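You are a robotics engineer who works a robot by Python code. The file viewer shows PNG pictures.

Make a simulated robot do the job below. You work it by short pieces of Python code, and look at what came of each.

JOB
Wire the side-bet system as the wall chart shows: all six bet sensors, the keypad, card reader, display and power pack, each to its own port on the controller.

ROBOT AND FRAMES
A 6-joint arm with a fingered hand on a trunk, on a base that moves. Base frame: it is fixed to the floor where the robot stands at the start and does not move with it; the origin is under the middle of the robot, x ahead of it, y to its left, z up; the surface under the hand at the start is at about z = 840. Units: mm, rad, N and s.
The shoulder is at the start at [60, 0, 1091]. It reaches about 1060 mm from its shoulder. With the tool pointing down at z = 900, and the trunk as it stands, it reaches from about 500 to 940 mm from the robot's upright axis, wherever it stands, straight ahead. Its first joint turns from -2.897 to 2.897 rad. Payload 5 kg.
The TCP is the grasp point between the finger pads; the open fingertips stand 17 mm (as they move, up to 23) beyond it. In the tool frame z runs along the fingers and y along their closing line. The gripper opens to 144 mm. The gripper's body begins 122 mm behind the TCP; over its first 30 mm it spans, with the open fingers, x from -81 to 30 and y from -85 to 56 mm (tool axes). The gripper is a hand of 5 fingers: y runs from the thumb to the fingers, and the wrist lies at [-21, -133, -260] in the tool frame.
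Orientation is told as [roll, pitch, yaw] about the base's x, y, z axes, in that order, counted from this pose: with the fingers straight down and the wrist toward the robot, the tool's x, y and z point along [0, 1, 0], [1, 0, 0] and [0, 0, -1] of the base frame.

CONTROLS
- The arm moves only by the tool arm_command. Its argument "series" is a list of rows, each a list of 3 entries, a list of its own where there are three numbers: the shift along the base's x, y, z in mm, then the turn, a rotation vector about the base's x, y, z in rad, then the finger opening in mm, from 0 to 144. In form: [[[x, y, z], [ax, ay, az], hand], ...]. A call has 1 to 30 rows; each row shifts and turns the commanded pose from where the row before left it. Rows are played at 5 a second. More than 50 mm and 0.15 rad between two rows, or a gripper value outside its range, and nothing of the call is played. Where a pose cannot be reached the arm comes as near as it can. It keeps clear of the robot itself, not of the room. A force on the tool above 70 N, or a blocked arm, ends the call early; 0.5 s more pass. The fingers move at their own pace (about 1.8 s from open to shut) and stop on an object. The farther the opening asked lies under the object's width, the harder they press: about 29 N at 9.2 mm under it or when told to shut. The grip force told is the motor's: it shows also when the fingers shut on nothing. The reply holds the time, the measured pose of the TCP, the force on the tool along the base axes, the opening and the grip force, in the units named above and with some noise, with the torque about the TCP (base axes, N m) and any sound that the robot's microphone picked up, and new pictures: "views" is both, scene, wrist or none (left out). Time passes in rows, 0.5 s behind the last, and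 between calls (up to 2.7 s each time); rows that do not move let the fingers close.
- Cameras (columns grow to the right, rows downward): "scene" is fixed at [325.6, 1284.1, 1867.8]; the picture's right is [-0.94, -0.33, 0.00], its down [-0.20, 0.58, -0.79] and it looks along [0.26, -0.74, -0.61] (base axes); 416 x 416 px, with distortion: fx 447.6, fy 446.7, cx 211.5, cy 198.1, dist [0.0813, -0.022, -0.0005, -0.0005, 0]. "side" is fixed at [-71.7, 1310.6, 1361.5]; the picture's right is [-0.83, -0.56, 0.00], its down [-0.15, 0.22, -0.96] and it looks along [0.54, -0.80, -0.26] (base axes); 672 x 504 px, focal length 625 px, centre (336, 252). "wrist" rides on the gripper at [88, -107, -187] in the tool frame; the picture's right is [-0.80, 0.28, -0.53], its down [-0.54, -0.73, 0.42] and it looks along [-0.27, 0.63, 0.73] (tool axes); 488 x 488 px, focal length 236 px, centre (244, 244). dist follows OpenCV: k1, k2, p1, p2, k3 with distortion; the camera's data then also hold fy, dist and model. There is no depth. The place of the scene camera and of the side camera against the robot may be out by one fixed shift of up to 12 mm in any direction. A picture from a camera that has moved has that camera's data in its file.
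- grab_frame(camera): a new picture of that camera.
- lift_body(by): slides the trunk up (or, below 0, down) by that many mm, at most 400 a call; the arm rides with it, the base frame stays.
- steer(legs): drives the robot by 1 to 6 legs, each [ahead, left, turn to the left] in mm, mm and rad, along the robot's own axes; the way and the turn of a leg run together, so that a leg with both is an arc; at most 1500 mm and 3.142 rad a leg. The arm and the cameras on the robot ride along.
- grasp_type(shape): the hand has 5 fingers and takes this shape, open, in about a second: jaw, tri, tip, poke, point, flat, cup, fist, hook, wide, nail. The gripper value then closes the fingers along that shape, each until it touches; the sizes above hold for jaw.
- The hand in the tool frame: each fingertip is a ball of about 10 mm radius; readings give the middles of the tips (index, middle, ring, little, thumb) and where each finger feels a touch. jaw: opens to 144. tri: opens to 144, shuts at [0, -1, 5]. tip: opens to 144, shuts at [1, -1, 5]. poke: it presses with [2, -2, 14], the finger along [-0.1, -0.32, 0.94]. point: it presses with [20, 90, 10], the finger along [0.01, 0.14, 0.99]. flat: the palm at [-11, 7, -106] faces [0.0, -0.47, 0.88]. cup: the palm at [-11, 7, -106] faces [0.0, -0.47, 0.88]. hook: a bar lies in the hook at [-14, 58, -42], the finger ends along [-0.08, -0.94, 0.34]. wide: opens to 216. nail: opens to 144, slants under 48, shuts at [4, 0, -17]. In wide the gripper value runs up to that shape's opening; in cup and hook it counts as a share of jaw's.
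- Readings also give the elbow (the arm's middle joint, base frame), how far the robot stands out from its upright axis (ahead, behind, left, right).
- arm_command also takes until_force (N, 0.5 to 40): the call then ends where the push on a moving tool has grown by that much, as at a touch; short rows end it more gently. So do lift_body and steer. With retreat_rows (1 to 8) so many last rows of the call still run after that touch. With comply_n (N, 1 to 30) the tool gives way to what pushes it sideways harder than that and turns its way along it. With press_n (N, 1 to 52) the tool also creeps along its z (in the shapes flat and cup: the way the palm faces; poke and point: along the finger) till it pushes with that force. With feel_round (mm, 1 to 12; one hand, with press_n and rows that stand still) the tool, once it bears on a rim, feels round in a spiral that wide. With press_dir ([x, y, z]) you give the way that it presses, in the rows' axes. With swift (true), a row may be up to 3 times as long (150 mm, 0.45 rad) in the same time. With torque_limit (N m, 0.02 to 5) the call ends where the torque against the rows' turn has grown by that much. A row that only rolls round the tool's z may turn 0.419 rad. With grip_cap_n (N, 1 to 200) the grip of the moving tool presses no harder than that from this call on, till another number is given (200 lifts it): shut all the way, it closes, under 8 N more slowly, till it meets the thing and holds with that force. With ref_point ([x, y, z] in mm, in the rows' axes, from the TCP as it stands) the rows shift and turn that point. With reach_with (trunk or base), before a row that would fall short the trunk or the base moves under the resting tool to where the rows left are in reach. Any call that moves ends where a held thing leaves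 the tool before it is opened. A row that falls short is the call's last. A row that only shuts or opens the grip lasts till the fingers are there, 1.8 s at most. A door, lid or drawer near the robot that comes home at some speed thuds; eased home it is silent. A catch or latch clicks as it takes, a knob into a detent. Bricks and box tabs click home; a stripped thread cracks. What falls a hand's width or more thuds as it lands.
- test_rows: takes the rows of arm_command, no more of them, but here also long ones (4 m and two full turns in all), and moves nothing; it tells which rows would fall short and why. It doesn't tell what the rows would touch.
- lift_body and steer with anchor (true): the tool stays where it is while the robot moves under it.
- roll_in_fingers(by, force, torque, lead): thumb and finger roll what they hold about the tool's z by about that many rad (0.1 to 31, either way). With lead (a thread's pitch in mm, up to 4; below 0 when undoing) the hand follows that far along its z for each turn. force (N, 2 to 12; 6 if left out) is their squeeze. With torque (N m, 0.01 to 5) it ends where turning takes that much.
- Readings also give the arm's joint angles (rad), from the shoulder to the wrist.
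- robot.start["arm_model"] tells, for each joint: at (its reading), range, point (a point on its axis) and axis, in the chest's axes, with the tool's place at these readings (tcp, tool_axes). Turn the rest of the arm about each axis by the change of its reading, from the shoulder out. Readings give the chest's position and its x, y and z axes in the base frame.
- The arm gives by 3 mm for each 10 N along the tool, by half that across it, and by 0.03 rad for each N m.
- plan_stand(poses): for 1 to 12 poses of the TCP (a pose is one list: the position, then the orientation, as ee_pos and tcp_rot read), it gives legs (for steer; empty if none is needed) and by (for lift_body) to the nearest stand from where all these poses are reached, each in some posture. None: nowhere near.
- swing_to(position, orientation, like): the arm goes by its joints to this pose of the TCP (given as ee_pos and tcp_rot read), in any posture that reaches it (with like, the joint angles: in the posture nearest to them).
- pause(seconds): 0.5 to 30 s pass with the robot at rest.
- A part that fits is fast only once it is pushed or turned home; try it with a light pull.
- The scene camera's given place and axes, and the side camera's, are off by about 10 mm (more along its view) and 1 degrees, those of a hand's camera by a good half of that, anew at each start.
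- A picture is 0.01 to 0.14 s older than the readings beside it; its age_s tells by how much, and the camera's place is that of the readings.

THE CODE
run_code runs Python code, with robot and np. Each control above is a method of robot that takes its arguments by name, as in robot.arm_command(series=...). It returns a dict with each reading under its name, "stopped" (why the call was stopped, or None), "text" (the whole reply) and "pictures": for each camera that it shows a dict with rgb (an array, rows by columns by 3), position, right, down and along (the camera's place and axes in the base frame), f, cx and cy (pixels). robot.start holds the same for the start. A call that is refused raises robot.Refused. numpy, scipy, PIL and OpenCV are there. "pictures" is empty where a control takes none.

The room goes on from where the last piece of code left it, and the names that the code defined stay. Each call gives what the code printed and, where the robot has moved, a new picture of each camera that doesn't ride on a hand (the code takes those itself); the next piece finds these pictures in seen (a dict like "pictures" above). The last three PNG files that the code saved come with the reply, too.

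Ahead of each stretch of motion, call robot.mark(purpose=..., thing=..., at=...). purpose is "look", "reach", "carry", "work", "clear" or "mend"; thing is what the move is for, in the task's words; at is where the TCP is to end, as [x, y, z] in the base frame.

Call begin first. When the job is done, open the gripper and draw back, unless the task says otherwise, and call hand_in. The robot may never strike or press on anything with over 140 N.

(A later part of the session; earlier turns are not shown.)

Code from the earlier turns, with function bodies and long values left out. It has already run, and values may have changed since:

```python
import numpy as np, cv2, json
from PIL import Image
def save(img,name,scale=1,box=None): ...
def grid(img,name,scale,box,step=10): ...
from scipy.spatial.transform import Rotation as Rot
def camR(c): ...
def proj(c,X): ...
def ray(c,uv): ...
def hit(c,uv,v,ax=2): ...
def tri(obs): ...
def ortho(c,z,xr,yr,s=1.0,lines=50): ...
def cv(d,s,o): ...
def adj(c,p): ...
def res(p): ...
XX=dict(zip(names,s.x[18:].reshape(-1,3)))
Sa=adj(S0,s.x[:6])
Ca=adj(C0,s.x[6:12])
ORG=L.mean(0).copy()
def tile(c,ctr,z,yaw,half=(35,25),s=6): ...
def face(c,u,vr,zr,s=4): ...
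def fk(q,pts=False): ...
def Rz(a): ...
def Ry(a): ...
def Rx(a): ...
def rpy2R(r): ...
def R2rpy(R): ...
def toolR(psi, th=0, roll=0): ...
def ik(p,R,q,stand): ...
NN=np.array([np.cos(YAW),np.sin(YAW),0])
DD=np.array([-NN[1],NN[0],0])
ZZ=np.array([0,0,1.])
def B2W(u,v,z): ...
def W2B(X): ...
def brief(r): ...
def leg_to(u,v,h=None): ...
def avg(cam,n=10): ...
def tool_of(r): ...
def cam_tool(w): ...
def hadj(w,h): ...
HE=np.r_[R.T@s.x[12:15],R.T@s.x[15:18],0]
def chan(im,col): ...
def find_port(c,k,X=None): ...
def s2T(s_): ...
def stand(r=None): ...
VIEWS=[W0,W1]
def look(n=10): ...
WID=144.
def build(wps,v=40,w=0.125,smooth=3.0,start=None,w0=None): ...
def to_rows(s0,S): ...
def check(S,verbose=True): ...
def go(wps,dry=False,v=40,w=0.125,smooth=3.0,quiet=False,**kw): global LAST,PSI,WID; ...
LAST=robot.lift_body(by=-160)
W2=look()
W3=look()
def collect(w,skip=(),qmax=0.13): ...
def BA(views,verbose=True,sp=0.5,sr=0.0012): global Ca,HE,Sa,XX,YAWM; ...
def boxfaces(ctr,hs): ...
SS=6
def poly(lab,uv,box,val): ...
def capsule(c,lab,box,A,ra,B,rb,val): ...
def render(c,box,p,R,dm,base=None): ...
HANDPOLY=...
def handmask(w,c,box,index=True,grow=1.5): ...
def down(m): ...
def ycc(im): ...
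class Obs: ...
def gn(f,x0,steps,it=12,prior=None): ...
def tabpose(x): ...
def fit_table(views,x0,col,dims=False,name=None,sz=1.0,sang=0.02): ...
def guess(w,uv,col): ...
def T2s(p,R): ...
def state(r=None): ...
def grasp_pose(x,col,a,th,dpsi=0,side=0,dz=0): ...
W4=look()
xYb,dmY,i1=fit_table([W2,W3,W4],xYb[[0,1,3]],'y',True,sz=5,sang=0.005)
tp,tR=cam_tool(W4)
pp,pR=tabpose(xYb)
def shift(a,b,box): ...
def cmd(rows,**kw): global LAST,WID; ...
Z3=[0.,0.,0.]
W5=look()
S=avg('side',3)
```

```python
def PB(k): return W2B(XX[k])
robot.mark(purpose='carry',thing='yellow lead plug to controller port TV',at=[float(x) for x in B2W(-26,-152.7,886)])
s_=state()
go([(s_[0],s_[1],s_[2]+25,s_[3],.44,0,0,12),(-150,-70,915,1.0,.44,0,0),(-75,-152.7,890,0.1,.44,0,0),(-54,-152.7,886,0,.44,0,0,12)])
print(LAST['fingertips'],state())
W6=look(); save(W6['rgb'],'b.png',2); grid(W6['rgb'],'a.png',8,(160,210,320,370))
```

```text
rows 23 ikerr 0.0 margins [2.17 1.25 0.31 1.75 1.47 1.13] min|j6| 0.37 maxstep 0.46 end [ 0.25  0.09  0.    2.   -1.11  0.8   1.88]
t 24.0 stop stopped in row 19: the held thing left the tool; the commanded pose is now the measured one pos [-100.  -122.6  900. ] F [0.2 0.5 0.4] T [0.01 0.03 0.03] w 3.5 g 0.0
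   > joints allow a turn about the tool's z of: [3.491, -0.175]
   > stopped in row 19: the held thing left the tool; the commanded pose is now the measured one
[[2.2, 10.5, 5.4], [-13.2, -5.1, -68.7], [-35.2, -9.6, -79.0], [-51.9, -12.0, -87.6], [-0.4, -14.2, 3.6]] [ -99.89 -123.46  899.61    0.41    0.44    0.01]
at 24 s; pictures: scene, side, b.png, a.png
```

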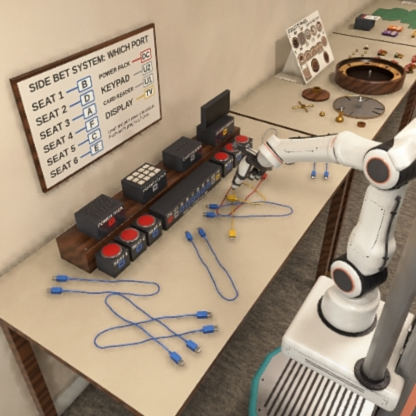

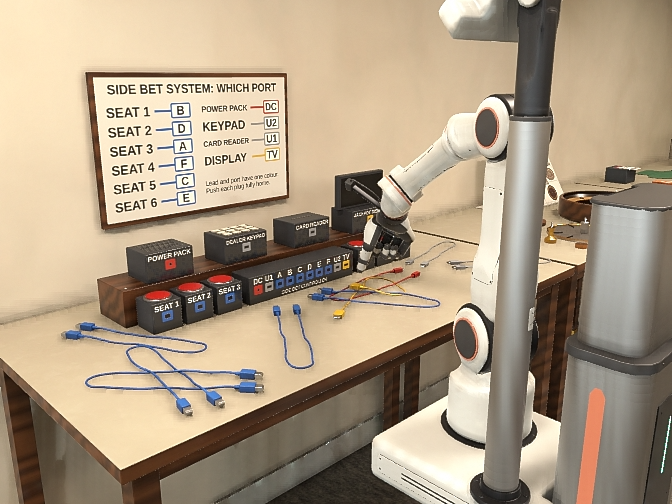

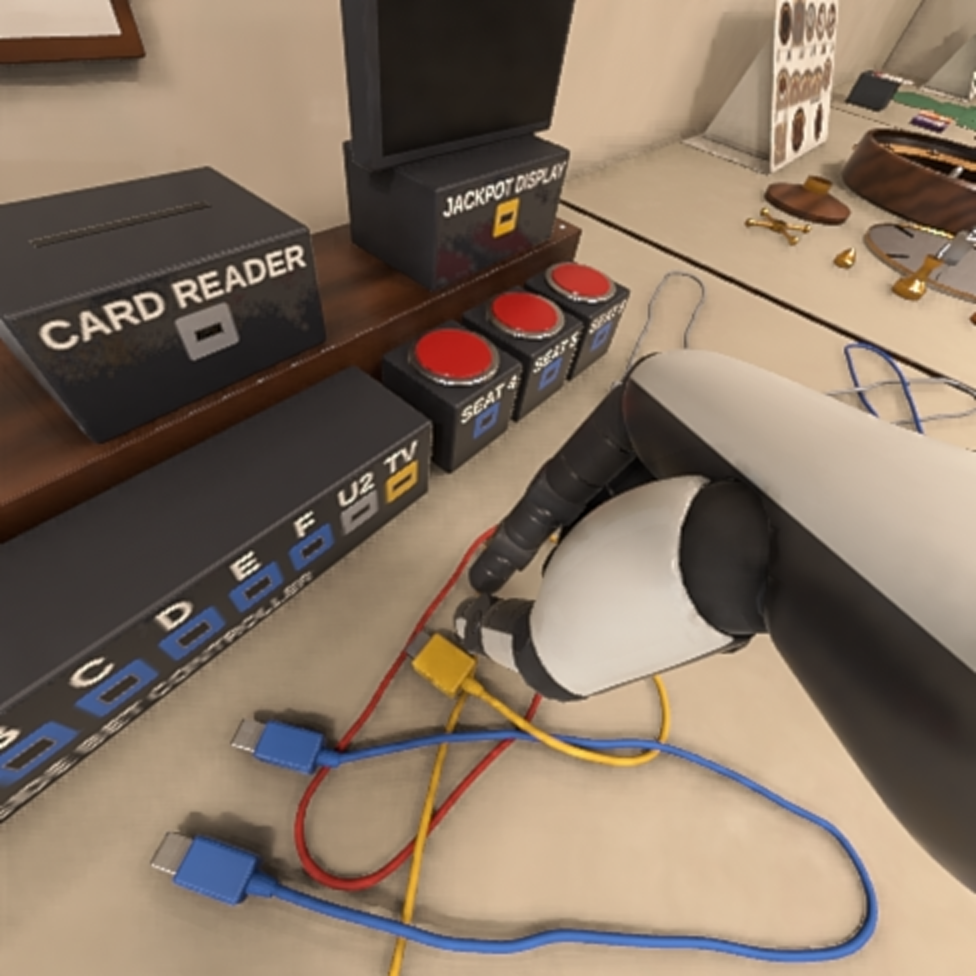

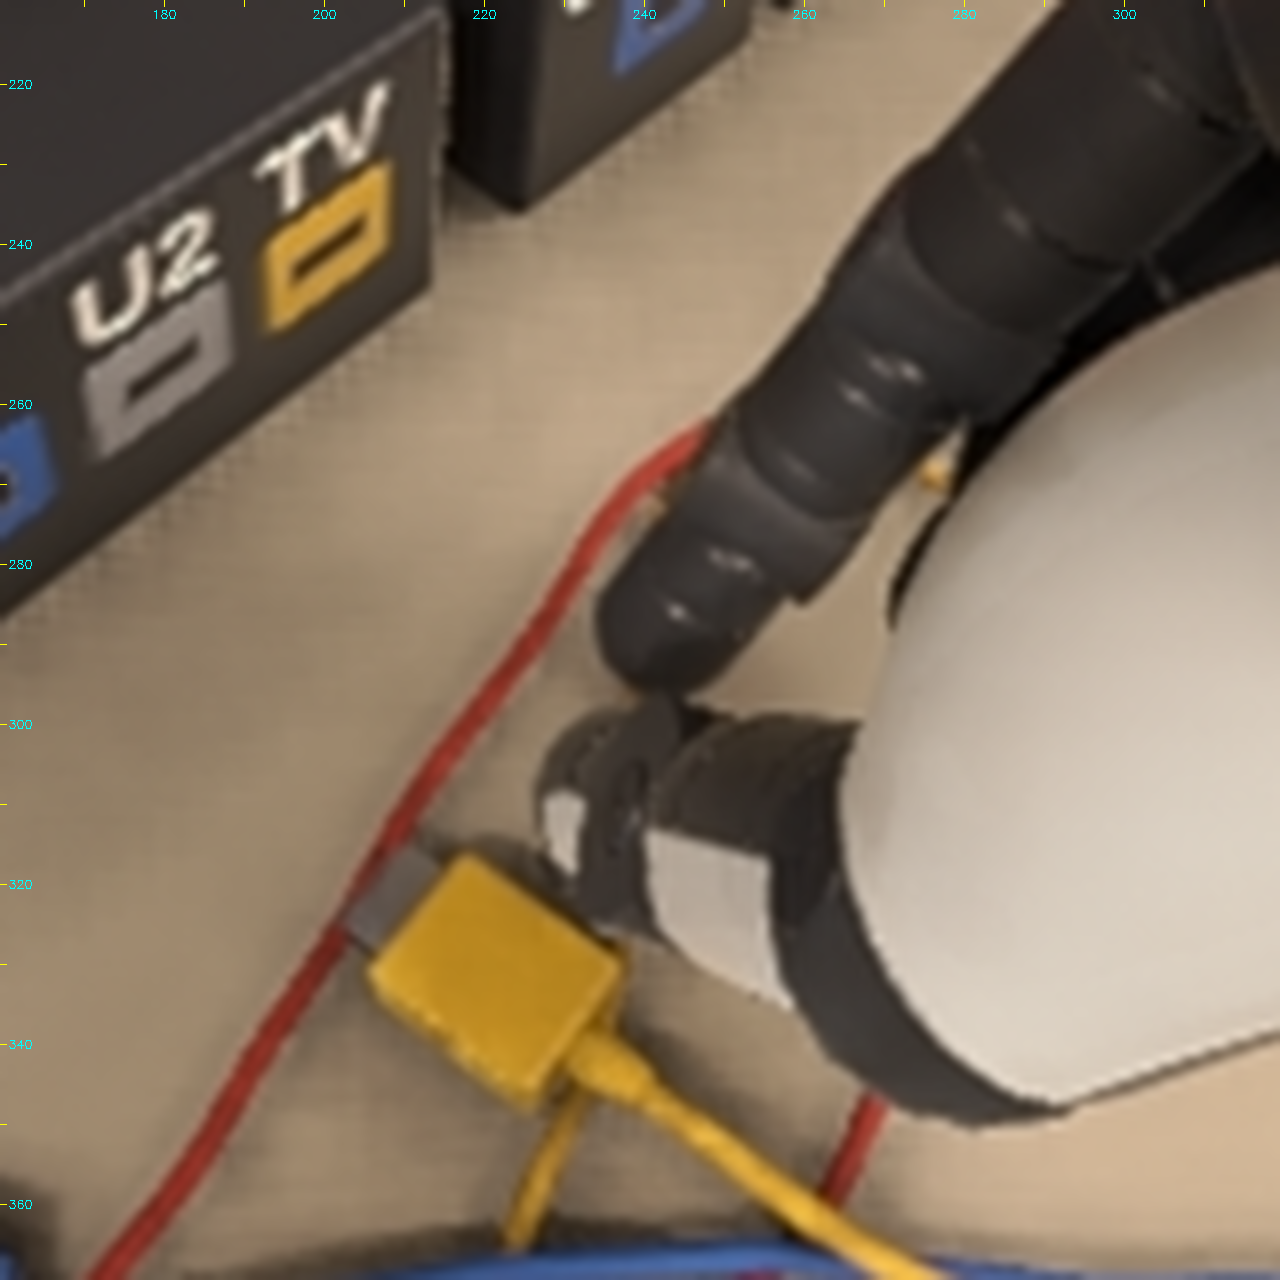

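```python
print(list(collect(W5)),list(collect(W6,qmax=0.16)))
W5['tips']=[(np.array([0.6,16.1,6.9]),np.array([180+528/8-.5,230+428/8-.5]))]
W6['tips']=[(np.array([2.2,10.5,5.4]),np.array([160+667/8-.5,210+625/8-.5]))]
BA(VIEWS,sp=0.7,sr=0.002)
for w in VIEWS[4:]:
    p,R=tool_of(w['r']); p2,R2=cam_tool(w); print(R.T@(p2-p),Rot.from_matrix(R.T@R2).as_rotvec()*1000)
ZT=840.5
g=guess(W6,(221.5,331),'y'); print(g)
xY,_,i1=fit_table([W6],(g[0],g[1],np.radians(0)),'y',sz=2,sang=0.1)
g=guess(W6,(144,373),'b'); xL5b,_,i2=fit_table([W6],(g[0],g[1],np.radians(35)),'b',sz=1,sang=0.1)
g=guess(W6,(107,435),'b'); xL5a,_,i3=fit_table([W6],(g[0],g[1],np.radians(24)),'b',True,sz=3,sang=0.02)
Image.fromarray(np.hstack([i1,i2,i3])).save('a.png')
def topmap(name,wrist=None):
    C=avg('scene',4); c=dict(Ca); c['rgb']=C['rgb']; S=avg('side',4); s_=dict(Sa); s_['rgb']=S['rgb']
    return c,s_
def bortho(c,ur,vr,s=1.5,z=None,lines=50):
    z=ZT+3 if z is None else z
    us=np.arange(ur[1],ur[0],-1/s); vs=np.arange(vr[1],vr[0],-1/s); V,U=np.meshgrid(vs,us)
    Pn=ORG+U[...,None]*NN+V[...,None]*DD+z*ZZ; uv=proj(c,Pn).astype(np.float32); uv[((Pn-c['position'])@c['along'])<10]=-1
    im=cv2.remap(c['rgb'],uv[...,0],uv[...,1],cv2.INTER_CUBIC).copy(); ov=im.copy()
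    for x in range(int(np.ceil(ur[0]/lines))*lines,int(ur[1])+1,lines):
        r=int(round((ur[1]-x)*s)); cv2.line(ov,(0,r),(im.shape[1],r),(0,0,0),1)
        for t in(im,ov): cv2.putText(t,str(x),(2,r-2),0,0.4,(0,140,0),1)
    for y in range(int(np.ceil(vr[0]/lines))*lines,int(vr[1])+1,lines):
        q=int(round((vr[1]-y)*s)); cv2.line(ov,(q,0),(q,im.shape[0]),(0,0,0),1)
        for t in(im,ov): cv2.putText(t,str(y),(q+2,im.shape[0]-4),0,0.4,(0,140,0),1)
    return cv2.addWeighted(im,0.85,ov,0.15,0)
c,s_=topmap('')
Image.fromarray(np.vstack([bortho(c,(-400,20),(-500,400)),bortho(hadj(W6,HE),(-400,20),(-500,400))])).save('b.png')
```

```text
['S1', 'S2', 'S3', 'DC', 'U1', 'PP', 'KP'] ['C', 'D', 'E', 'F', 'TV', 'S4', 'S5', 'S6', 'CR', 'DP']
rms 0.42872515484015994 HE [-1.67  0.7  -0.42] [-0.26  8.87 -2.46] sd [0.67 0.72 1.12] [1.77 1.34 2.86] yaw -0.21173966803242827 sdX [1.15 0.82 1.45]
0 15 [ 0.22 -0.3  -0.35] [0.05 1.74 0.77]
1 15 [-0.23 -0.06 -0.  ] [-0.4   1.39  0.51]
2 14 [-0.21 -0.31 -0.22] [ 0.25  1.51 -0.41]
3 6 [-0.1  -0.36 -0.14] [ 0.08  0.48 -0.59]
4 7 [0.27 0.37 0.36] [ 0.93 -2.    0.41]
5 7 [-0.1   0.36  0.02] [ 0.46 -0.71  0.59]
6 10 [0.32 0.12 0.14] [ 0.17 -0.61 -1.37]
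{'S1': [(-7.3), (384.1), (875.2)], 'S2': [(-7.3), (304.6), (875.2)], 'S3': [(-7.3), (224.6), (875.2)], 'DC': [(-7.3), (143.5), (875.2)], 'U1': [(-7.3), (110.5), (875.2)], 'A': [(-7.3), (77.6), (875.2)], 'B': [(-7.3), (44.6), (875.2)], 'C': [(-7.3), (11.7), (875.2)], 'D': [(-7.3), (-21.3), (875.2)], 'E': [(-7.3), (-54.2), (875.2)], 'F': [(-7.3), (-87.2), (875.2)], 'U2': [(-7.3), (-120.1), (875.2)], 'TV': [(-7.3), (-153.1), (875.2)], 'S4': [(-7.3), (-234.3), (875.2)], 'S5': [(-7.3), (-314.3), (875.2)], 'S6': [(-7.3), (-393.8), (875.2)], 'PP': [(72.3), (324.1), (960.0)], 'KP': [(72.3), (114.7), (960.0)], 'CR': [(72.3), (-104.7), (960.1)], 'DP': [(72.2), (-333.9), (960.0)]}
[-1.76 -0.74 -0.97] [ 0.23 -1.66  0.68]
[-2.12  1.42 -1.93] [ 0.16 -0.45  0.56]
[-0.37  0.82  0.25] [ 0.75  1.31 -1.18]
[-97.65 -98.33 846.5 ]
y pose [-102.01  -93.55  860.57] psi 2.6 pitch,roll [12.58 -6.79] zt 855.6 cost 0.84 
b pose [-73.32 -21.34 850.74] psi 27.3 pitch,roll [2.54 1.37] zt 844.7 cost 0.82 
b pose [-89.21  22.33 852.77] psi 24.5 pitch,roll [-0.48 -4.17] zt 846.2 cost 0.72 [26.45 14.9  13.15 10.64 11.86  8.63]
at 24 s; pictures: a.png, b.png
```

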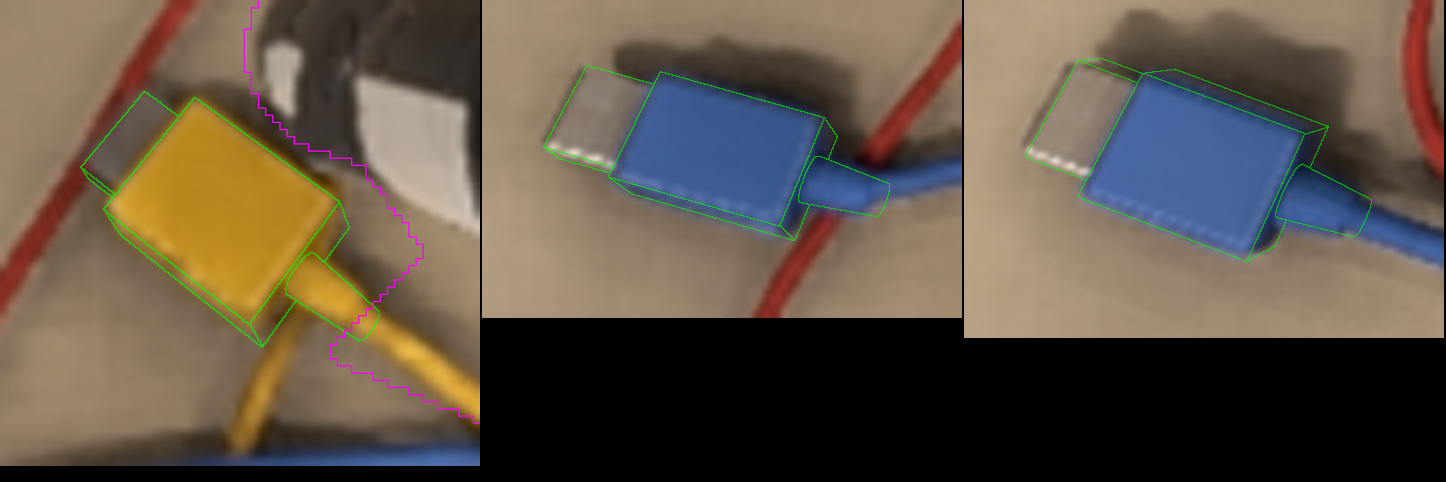

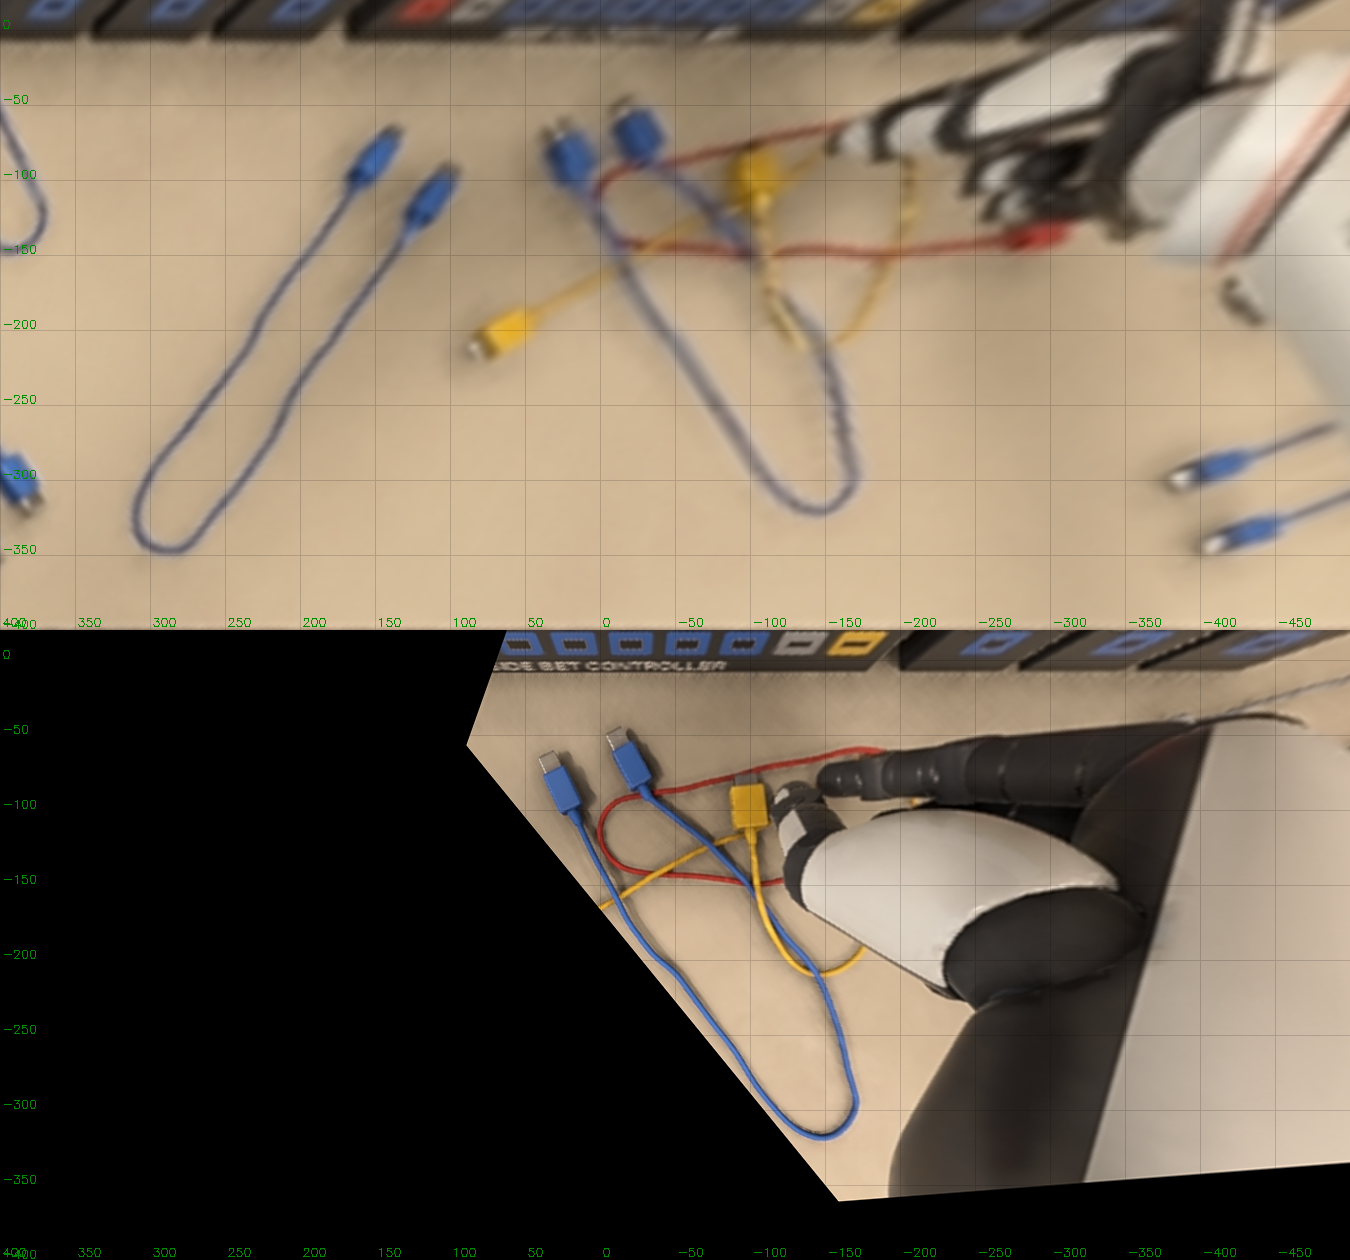

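```python
robot.mark(purpose='mend',thing='dropped yellow lead plug',at=[float(x) for x in B2W(-103,-98,853)])
PSI=state()[3]
LAST=robot.grasp_type(shape='nail'); WID=144.; brief(LAST); print(LAST['fingertips'])
go([(-103,-98,880,np.radians(2),0,0,31)],smooth=2,w=0.1)
print(LAST['fingertips'],state())
W7=look(); save(W7['rgb'],'b.png',2); grid(W7['rgb'],'a.png',8,(160,210,320,370))
S=avg('side',3); grid(S['rgb'],'c.png',12,(320,230,430,310),5)
```

```text
t 24.9 stop None pos [-100.1 -122.8  899.5] F [-0.9 -0.7 -0.1] T [-0.05 -0.   -0.01] w 136.7 g 0.1
[[0.4, 79.4, 3.3], [-12.8, -4.7, -66.8], [-35.2, -9.6, -79.0], [-51.9, -12.0, -87.6], [0.4, -78.7, 4.1]]
rows 10 ikerr 0.0 margins [2.47 1.34 0.38 1.77 1.51 1.58] min|j6| 0.45 maxstep 0.12 end [ 0.12  0.17  0.    1.82 -1.09  1.35  1.34]
t 28.2 stop None pos [-104.7  -97.   880.6] F [ 0.3 -0.3 -0.5] T [-0.01 -0.01 -0.02] w 29.2 g 0.1
   > joints allow a turn about the tool's z of: [2.793, -1.047]
[[3.0, 24.7, -16.1], [-12.0, -5.2, -67.9], [-35.0, -9.5, -79.7], [-50.3, -12.7, -88.5], [2.7, -25.5, -17.7]] [-104.63  -97.48  880.14    0.03    0.     -0.  ]
at 28 s; pictures: scene, side, b.png, a.png, c.png
```

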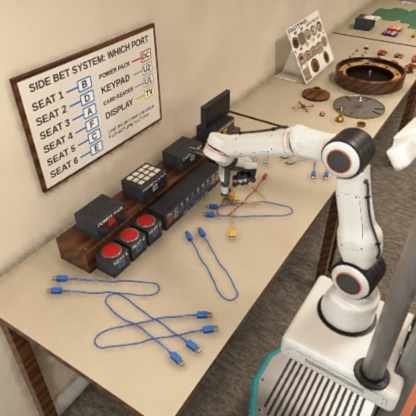

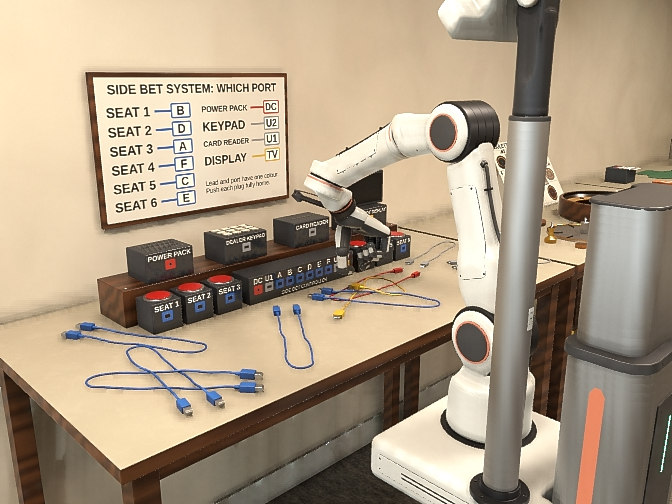

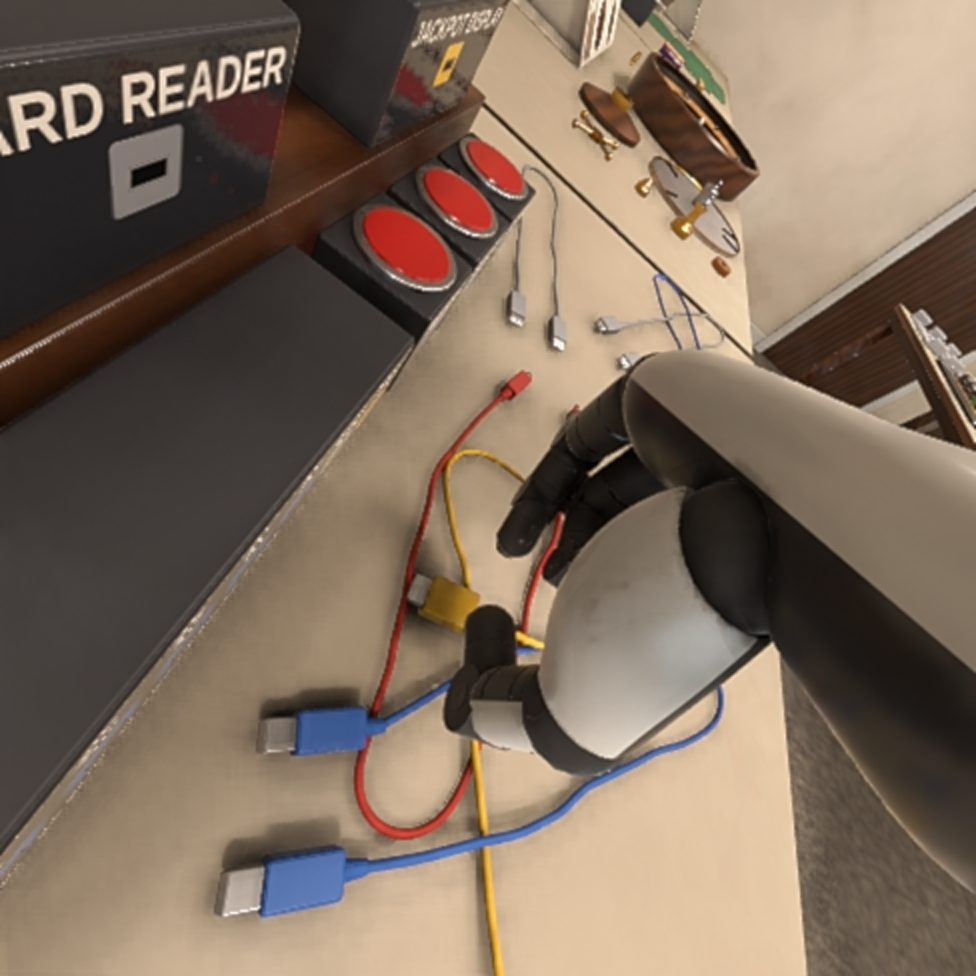

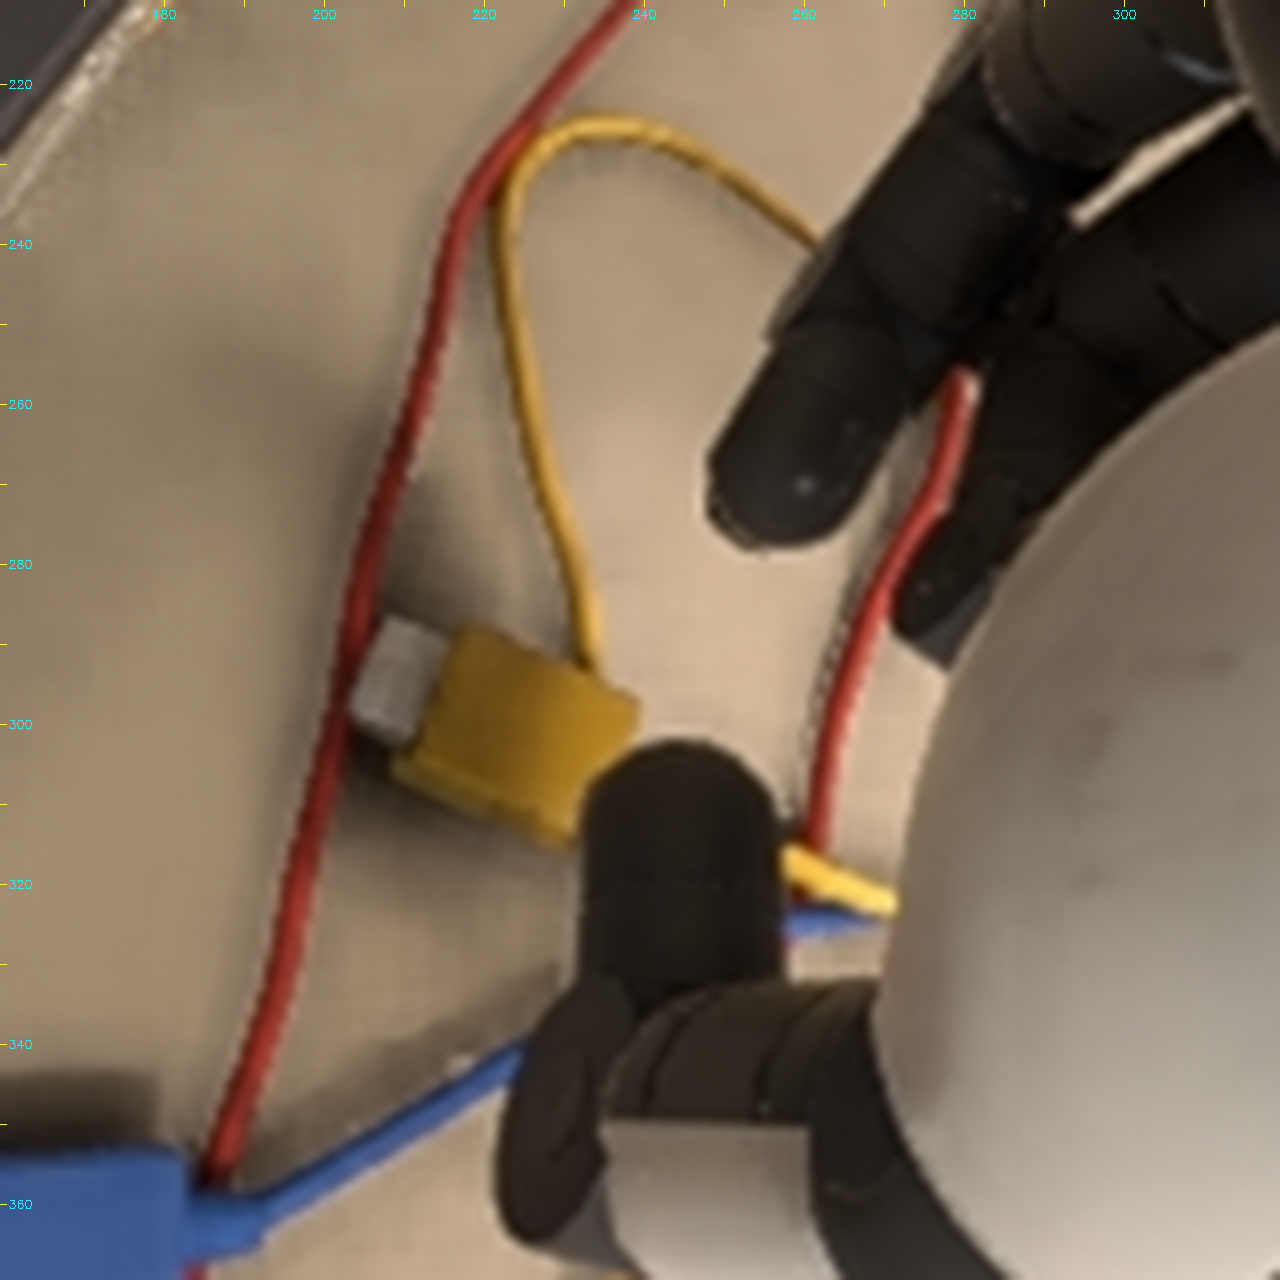

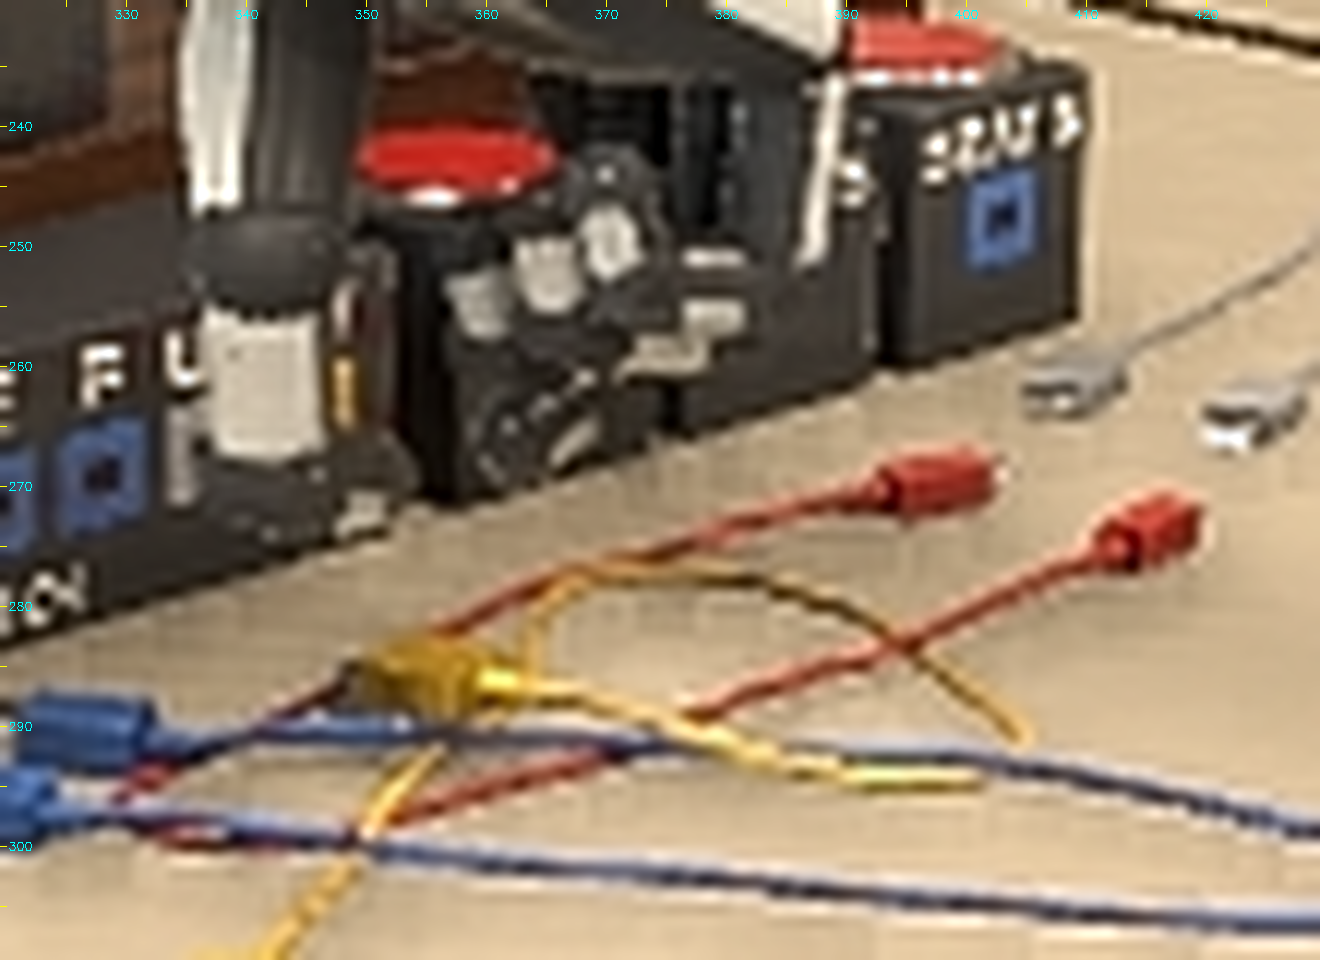

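```python
def handmask(w,c,box,index=True,grow=1.5):
    H,Wd=box[3]-box[1],box[2]-box[0]; lab=np.zeros((H*SS,Wd*SS),np.uint8)
    if 'r' not in w: return lab
    tp,tR=cam_tool(w); ft=np.array(w['r']['fingertips'],float); T=lambda x: tp+tR@np.array(x,float)
    nail=ft[4][2]<-8
    th=ft[4]; j1=th+([0,-27,-10] if nail else [0,-11,-24])
    capsule(c,lab,box,T(th),10.5+grow,T(j1),(10.5 if nail else 13)+grow,1); capsule(c,lab,box,T(j1),13+grow,T([0,-55,-80]),17+grow,1)
    cv2.fillPoly(lab,[np.round((HANDPOLY[:-1]-box[:2]+.5)*SS).astype(np.int32)],1)
    if index:
        j=ft[0]+([0,22,-11] if nail else [0,10,-22])
        capsule(c,lab,box,T(ft[0]),9.5+grow,T(j),10+grow,1); capsule(c,lab,box,T(j),11+grow,T([10,45,-90]),13+grow,1)
    return lab
W7['tips']=[(np.array([3.0,24.7,-16.1]),np.array([160+783/8-.5,210+472/8-.5])),(np.array([2.7,-25.5,-17.7]),np.array([160+680/8-.5,210+835/8-.5]))]
for t,uv in W7['tips']:
    tp,tR=cam_tool(W7); print(proj(hadj(W7,HE),tp+tR@t),uv)
print(collect(W7))
BA(VIEWS,sp=0.7,sr=0.002)
xY,_,i1=fit_table([W6,W7],(-98,-97,np.radians(2)),'y',sz=4,sang=0.2)
xL5a,dm,i3=fit_table([W2,W6,W7],(-87,22,np.radians(24)),'b',True,sz=4,sang=0.005)
Image.fromarray(i1).save('a.png');Image.fromarray(i3).save('b.png')
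Image.fromarray(bortho(hadj(W7,HE),(-160,-40),(-200,0),s=6,lines=20)).save('c.png')
```

```text
[257.85 267.43] [257.38 268.5 ]
[244.32 314.06] [244.5  313.88]
{'CR': array([74.01, 85.79]), 'DP': array([223.55,  31.79])}
rms 0.4457258140284789 HE [-1.3   0.49 -1.28] [ 0.5   8.89 -2.24] sd [0.56 0.54 0.83] [1.42 1.33 2.59] yaw -0.21156105843341338 sdX [0.73 0.71 1.  ]
0 15 [ 0.3  -0.31 -0.36] [-0.02  1.56  0.95]
1 15 [-0.18 -0.1  -0.04] [-0.65  1.37  0.65]
2 14 [-0.21 -0.35 -0.23] [ 0.06  1.6  -0.34]
3 6 [-0.11 -0.21 -0.2 ] [ 0.4   0.69 -0.35]
4 7 [0.26 0.55 0.31] [ 1.29 -1.77  0.61]
5 7 [-0.12  0.54 -0.04] [ 0.79 -0.5   0.8 ]
6 10 [ 0.15  0.11 -0.09] [-0.2   0.08 -1.23]
7 2 [ 0.13 -0.27  0.54] [-0.51 -0.39 -0.37]
{'S1': [(-7.8), (384.2), (875.7)], 'S2': [(-7.8), (304.7), (875.7)], 'S3': [(-7.8), (224.7), (875.7)], 'DC': [(-7.8), (143.6), (875.7)], 'U1': [(-7.8), (110.7), (875.7)], 'A': [(-7.8), (77.7), (875.7)], 'B': [(-7.8), (44.8), (875.7)], 'C': [(-7.8), (11.9), (875.7)], 'D': [(-7.8), (-21.1), (875.7)], 'E': [(-7.8), (-54.0), (875.7)], 'F': [(-7.7), (-86.9), (875.7)], 'U2': [(-7.7), (-119.9), (875.7)], 'TV': [(-7.7), (-152.8), (875.7)], 'S4': [(-7.7), (-234.1), (875.7)], 'S5': [(-7.7), (-314.1), (875.7)], 'S6': [(-7.7), (-393.5), (875.7)], 'PP': [(71.8), (324.3), (960.5)], 'KP': [(71.8), (114.9), (960.5)], 'CR': [(71.8), (-104.4), (960.5)], 'DP': [(71.9), (-333.6), (960.5)]}
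y pose [-98.89 -97.33 847.35] psi 4.6 pitch,roll [ 7.03 -2.84] zt 842.3 cost 1.06 
b pose [-88.14  24.41 849.12] psi 24.9 pitch,roll [ 0.78 -2.74] zt 843.3 cost 0.78 [26.87 15.   11.65 11.54 11.83  6.67]
at 28 s; pictures: a.png, b.png, c.png
```

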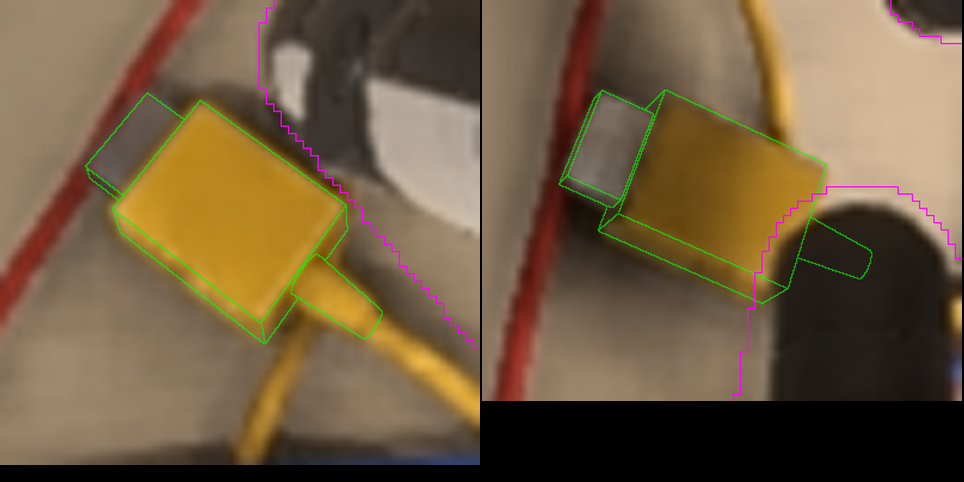

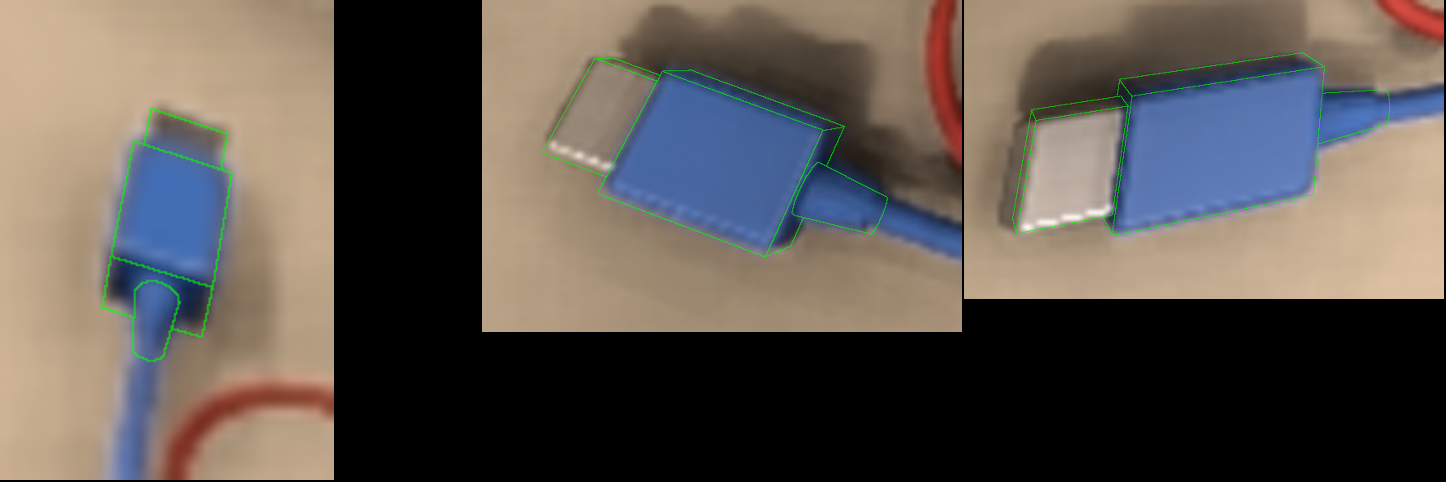

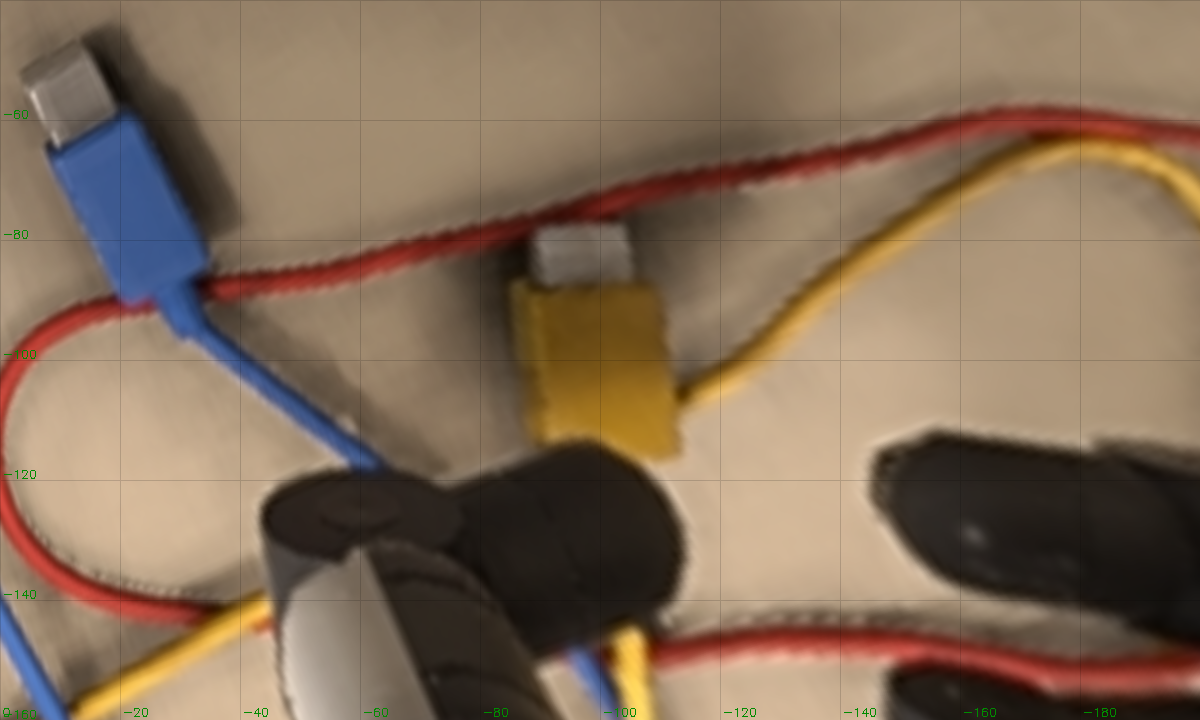

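```python
go([(-106.7,-98.3,843,np.radians(4.6),0,0,30,14)],smooth=1.5)
print(state())
cmd([[Z3,Z3,30.]]*4,press_n=3)
print(state(),LAST['fingertips'])
Wa_=look(); grid(Wa_['rgb'],'a.png',8,(180,220,320,360))
```

```text
rows 5 ikerr 0.0 margins [2.74 1.64 0.67 1.77 1.52 1.59] min|j6| 1.23 maxstep 0.04 end [ 0.12  0.19  0.    1.9  -1.09  1.23  1.41]
t 29.7 stop None pos [-106.1  -97.2  842.8] F [ 0.  -0.6 -0.3] T [0.01 0.   0.  ] w 29.3 g 0.1
   > joints allow a turn about the tool's z of: [2.793, -0.873]
[-105.89  -97.95  843.34    0.08   -0.      0.01]
t 30.9 stop None pos [-106.2  -97.5  839.2] F [-0.7 -0.1 -1.3] T [-0.03  0.    0.  ] w 29.3 g 0.1
   > mean force: [0.05, 0.1, 0.06]
   > joints allow a turn about the tool's z of: [2.793, -0.873]
[-104.92  -98.14  839.15    0.08   -0.      0.  ] [[3.1, 24.6, -15.9], [-12.5, -6.5, -66.8], [-34.8, -10.6, -79.4], [-50.4, -12.5, -87.8], [2.7, -27.0, -18.4]]
at 31 s; pictures: scene, side, a.png
```

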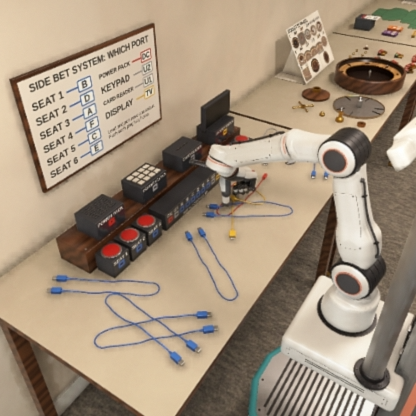

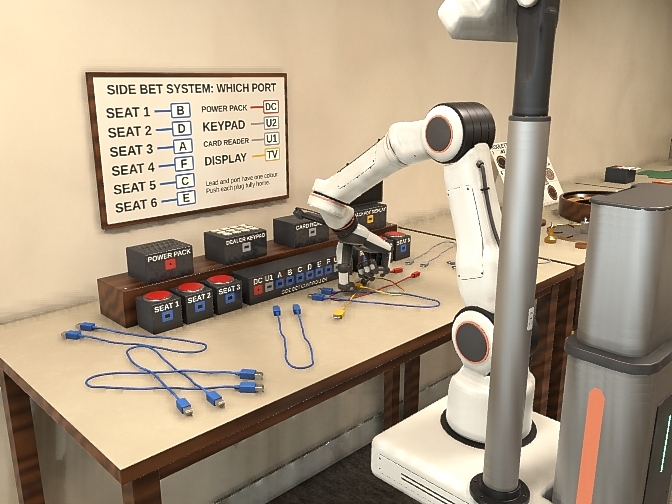

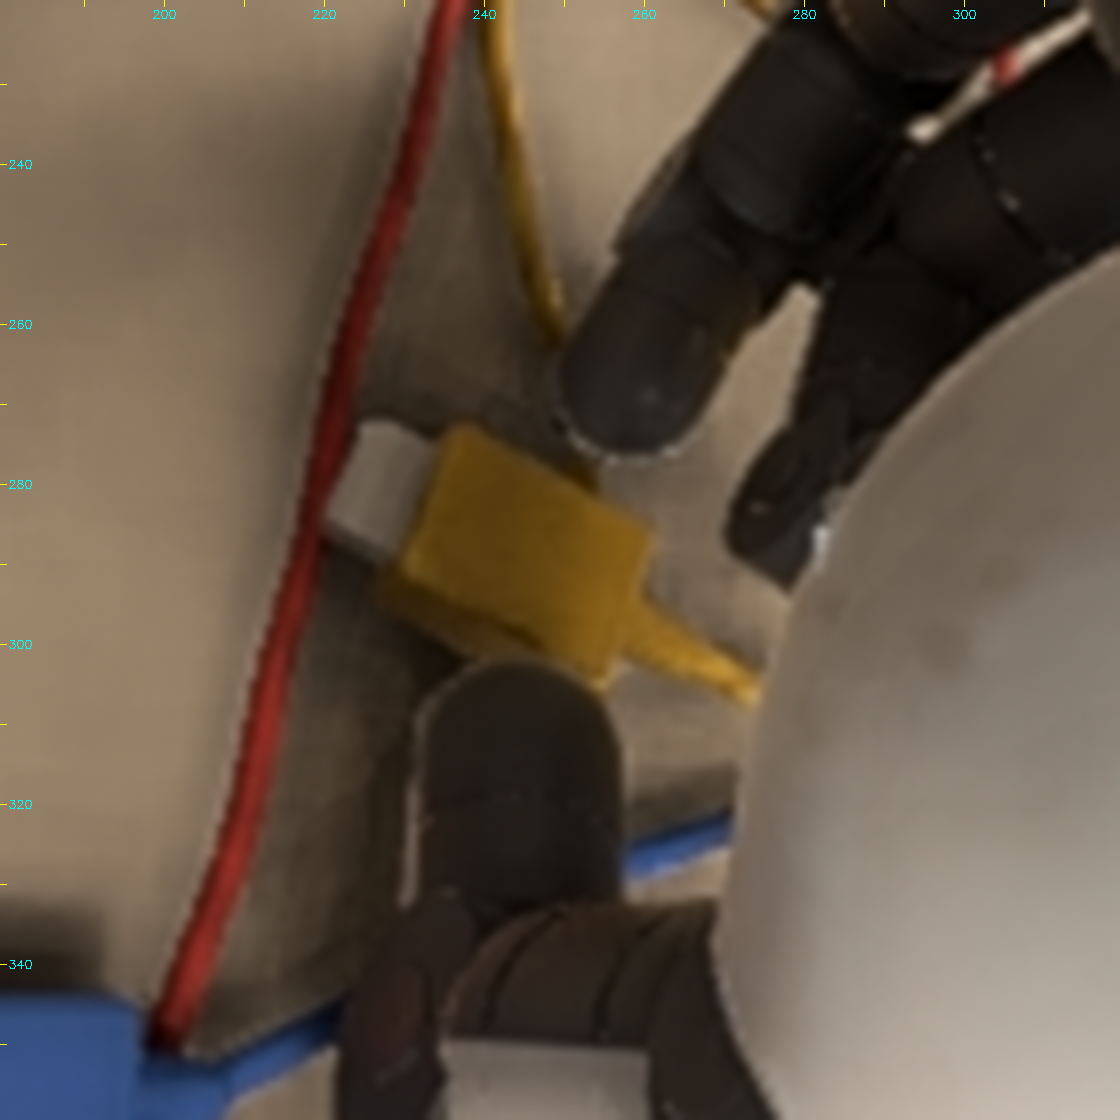

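```python
cmd([[[0,0,-1.5],Z3,30.]]+[[Z3,Z3,30.]]*6,press_n=3)
print(state(),LAST['fingertips'],LAST.get('mean force'),LAST.get('touch'))
if LAST['mean force'][2]>0.8 or LAST['wrist_force'][2]>2:
    cmd([[Z3,Z3,0.]],press_n=3,grip_cap_n=6)
    print(state(),LAST['fingertips'])
Wa_=look(); grid(Wa_['rgb'],'a.png',8,(180,220,320,360))
```

```text
t 32.7 stop None pos [-107.   -96.4  836.2] F [-0.5  0.4  5.2] T [-0.1  -0.01 -0.02] w 30.4 g 0.0
   > mean force: [-0.53, 0.34, 3.04]
   > joints allow a turn about the tool's z of: [2.793, -0.873]
[-106.49  -98.81  837.37    0.08   -0.      0.  ] [[3.1, 24.6, -15.9], [-12.5, -6.5, -66.8], [-34.8, -10.6, -79.4], [-50.4, -12.5, -87.8], [2.7, -27.0, -18.4]] [-0.53, 0.34, 3.04] None
t 35.1 stop None pos [-106.6  -96.5  835.6] F [ 0.2 -0.8  2.6] T [-0.02 -0.05  0.01] w 21.1 g 5.9
   > touch: [[4.2, 13.3, -17.8], -, -, -, [2.7, -7.9, -19.2]]
   > joints allow a turn about the tool's z of: [2.793, -0.873]
[-105.09  -97.87  836.63    0.08   -0.      0.  ] [[4.5, 21.3, -16.5], [-11.9, -4.4, -79.8], [-36.0, -8.6, -89.8], [-51.8, -9.3, -98.8], [2.8, -17.9, -19.1]]
at 35 s; pictures: scene, side, a.png
```

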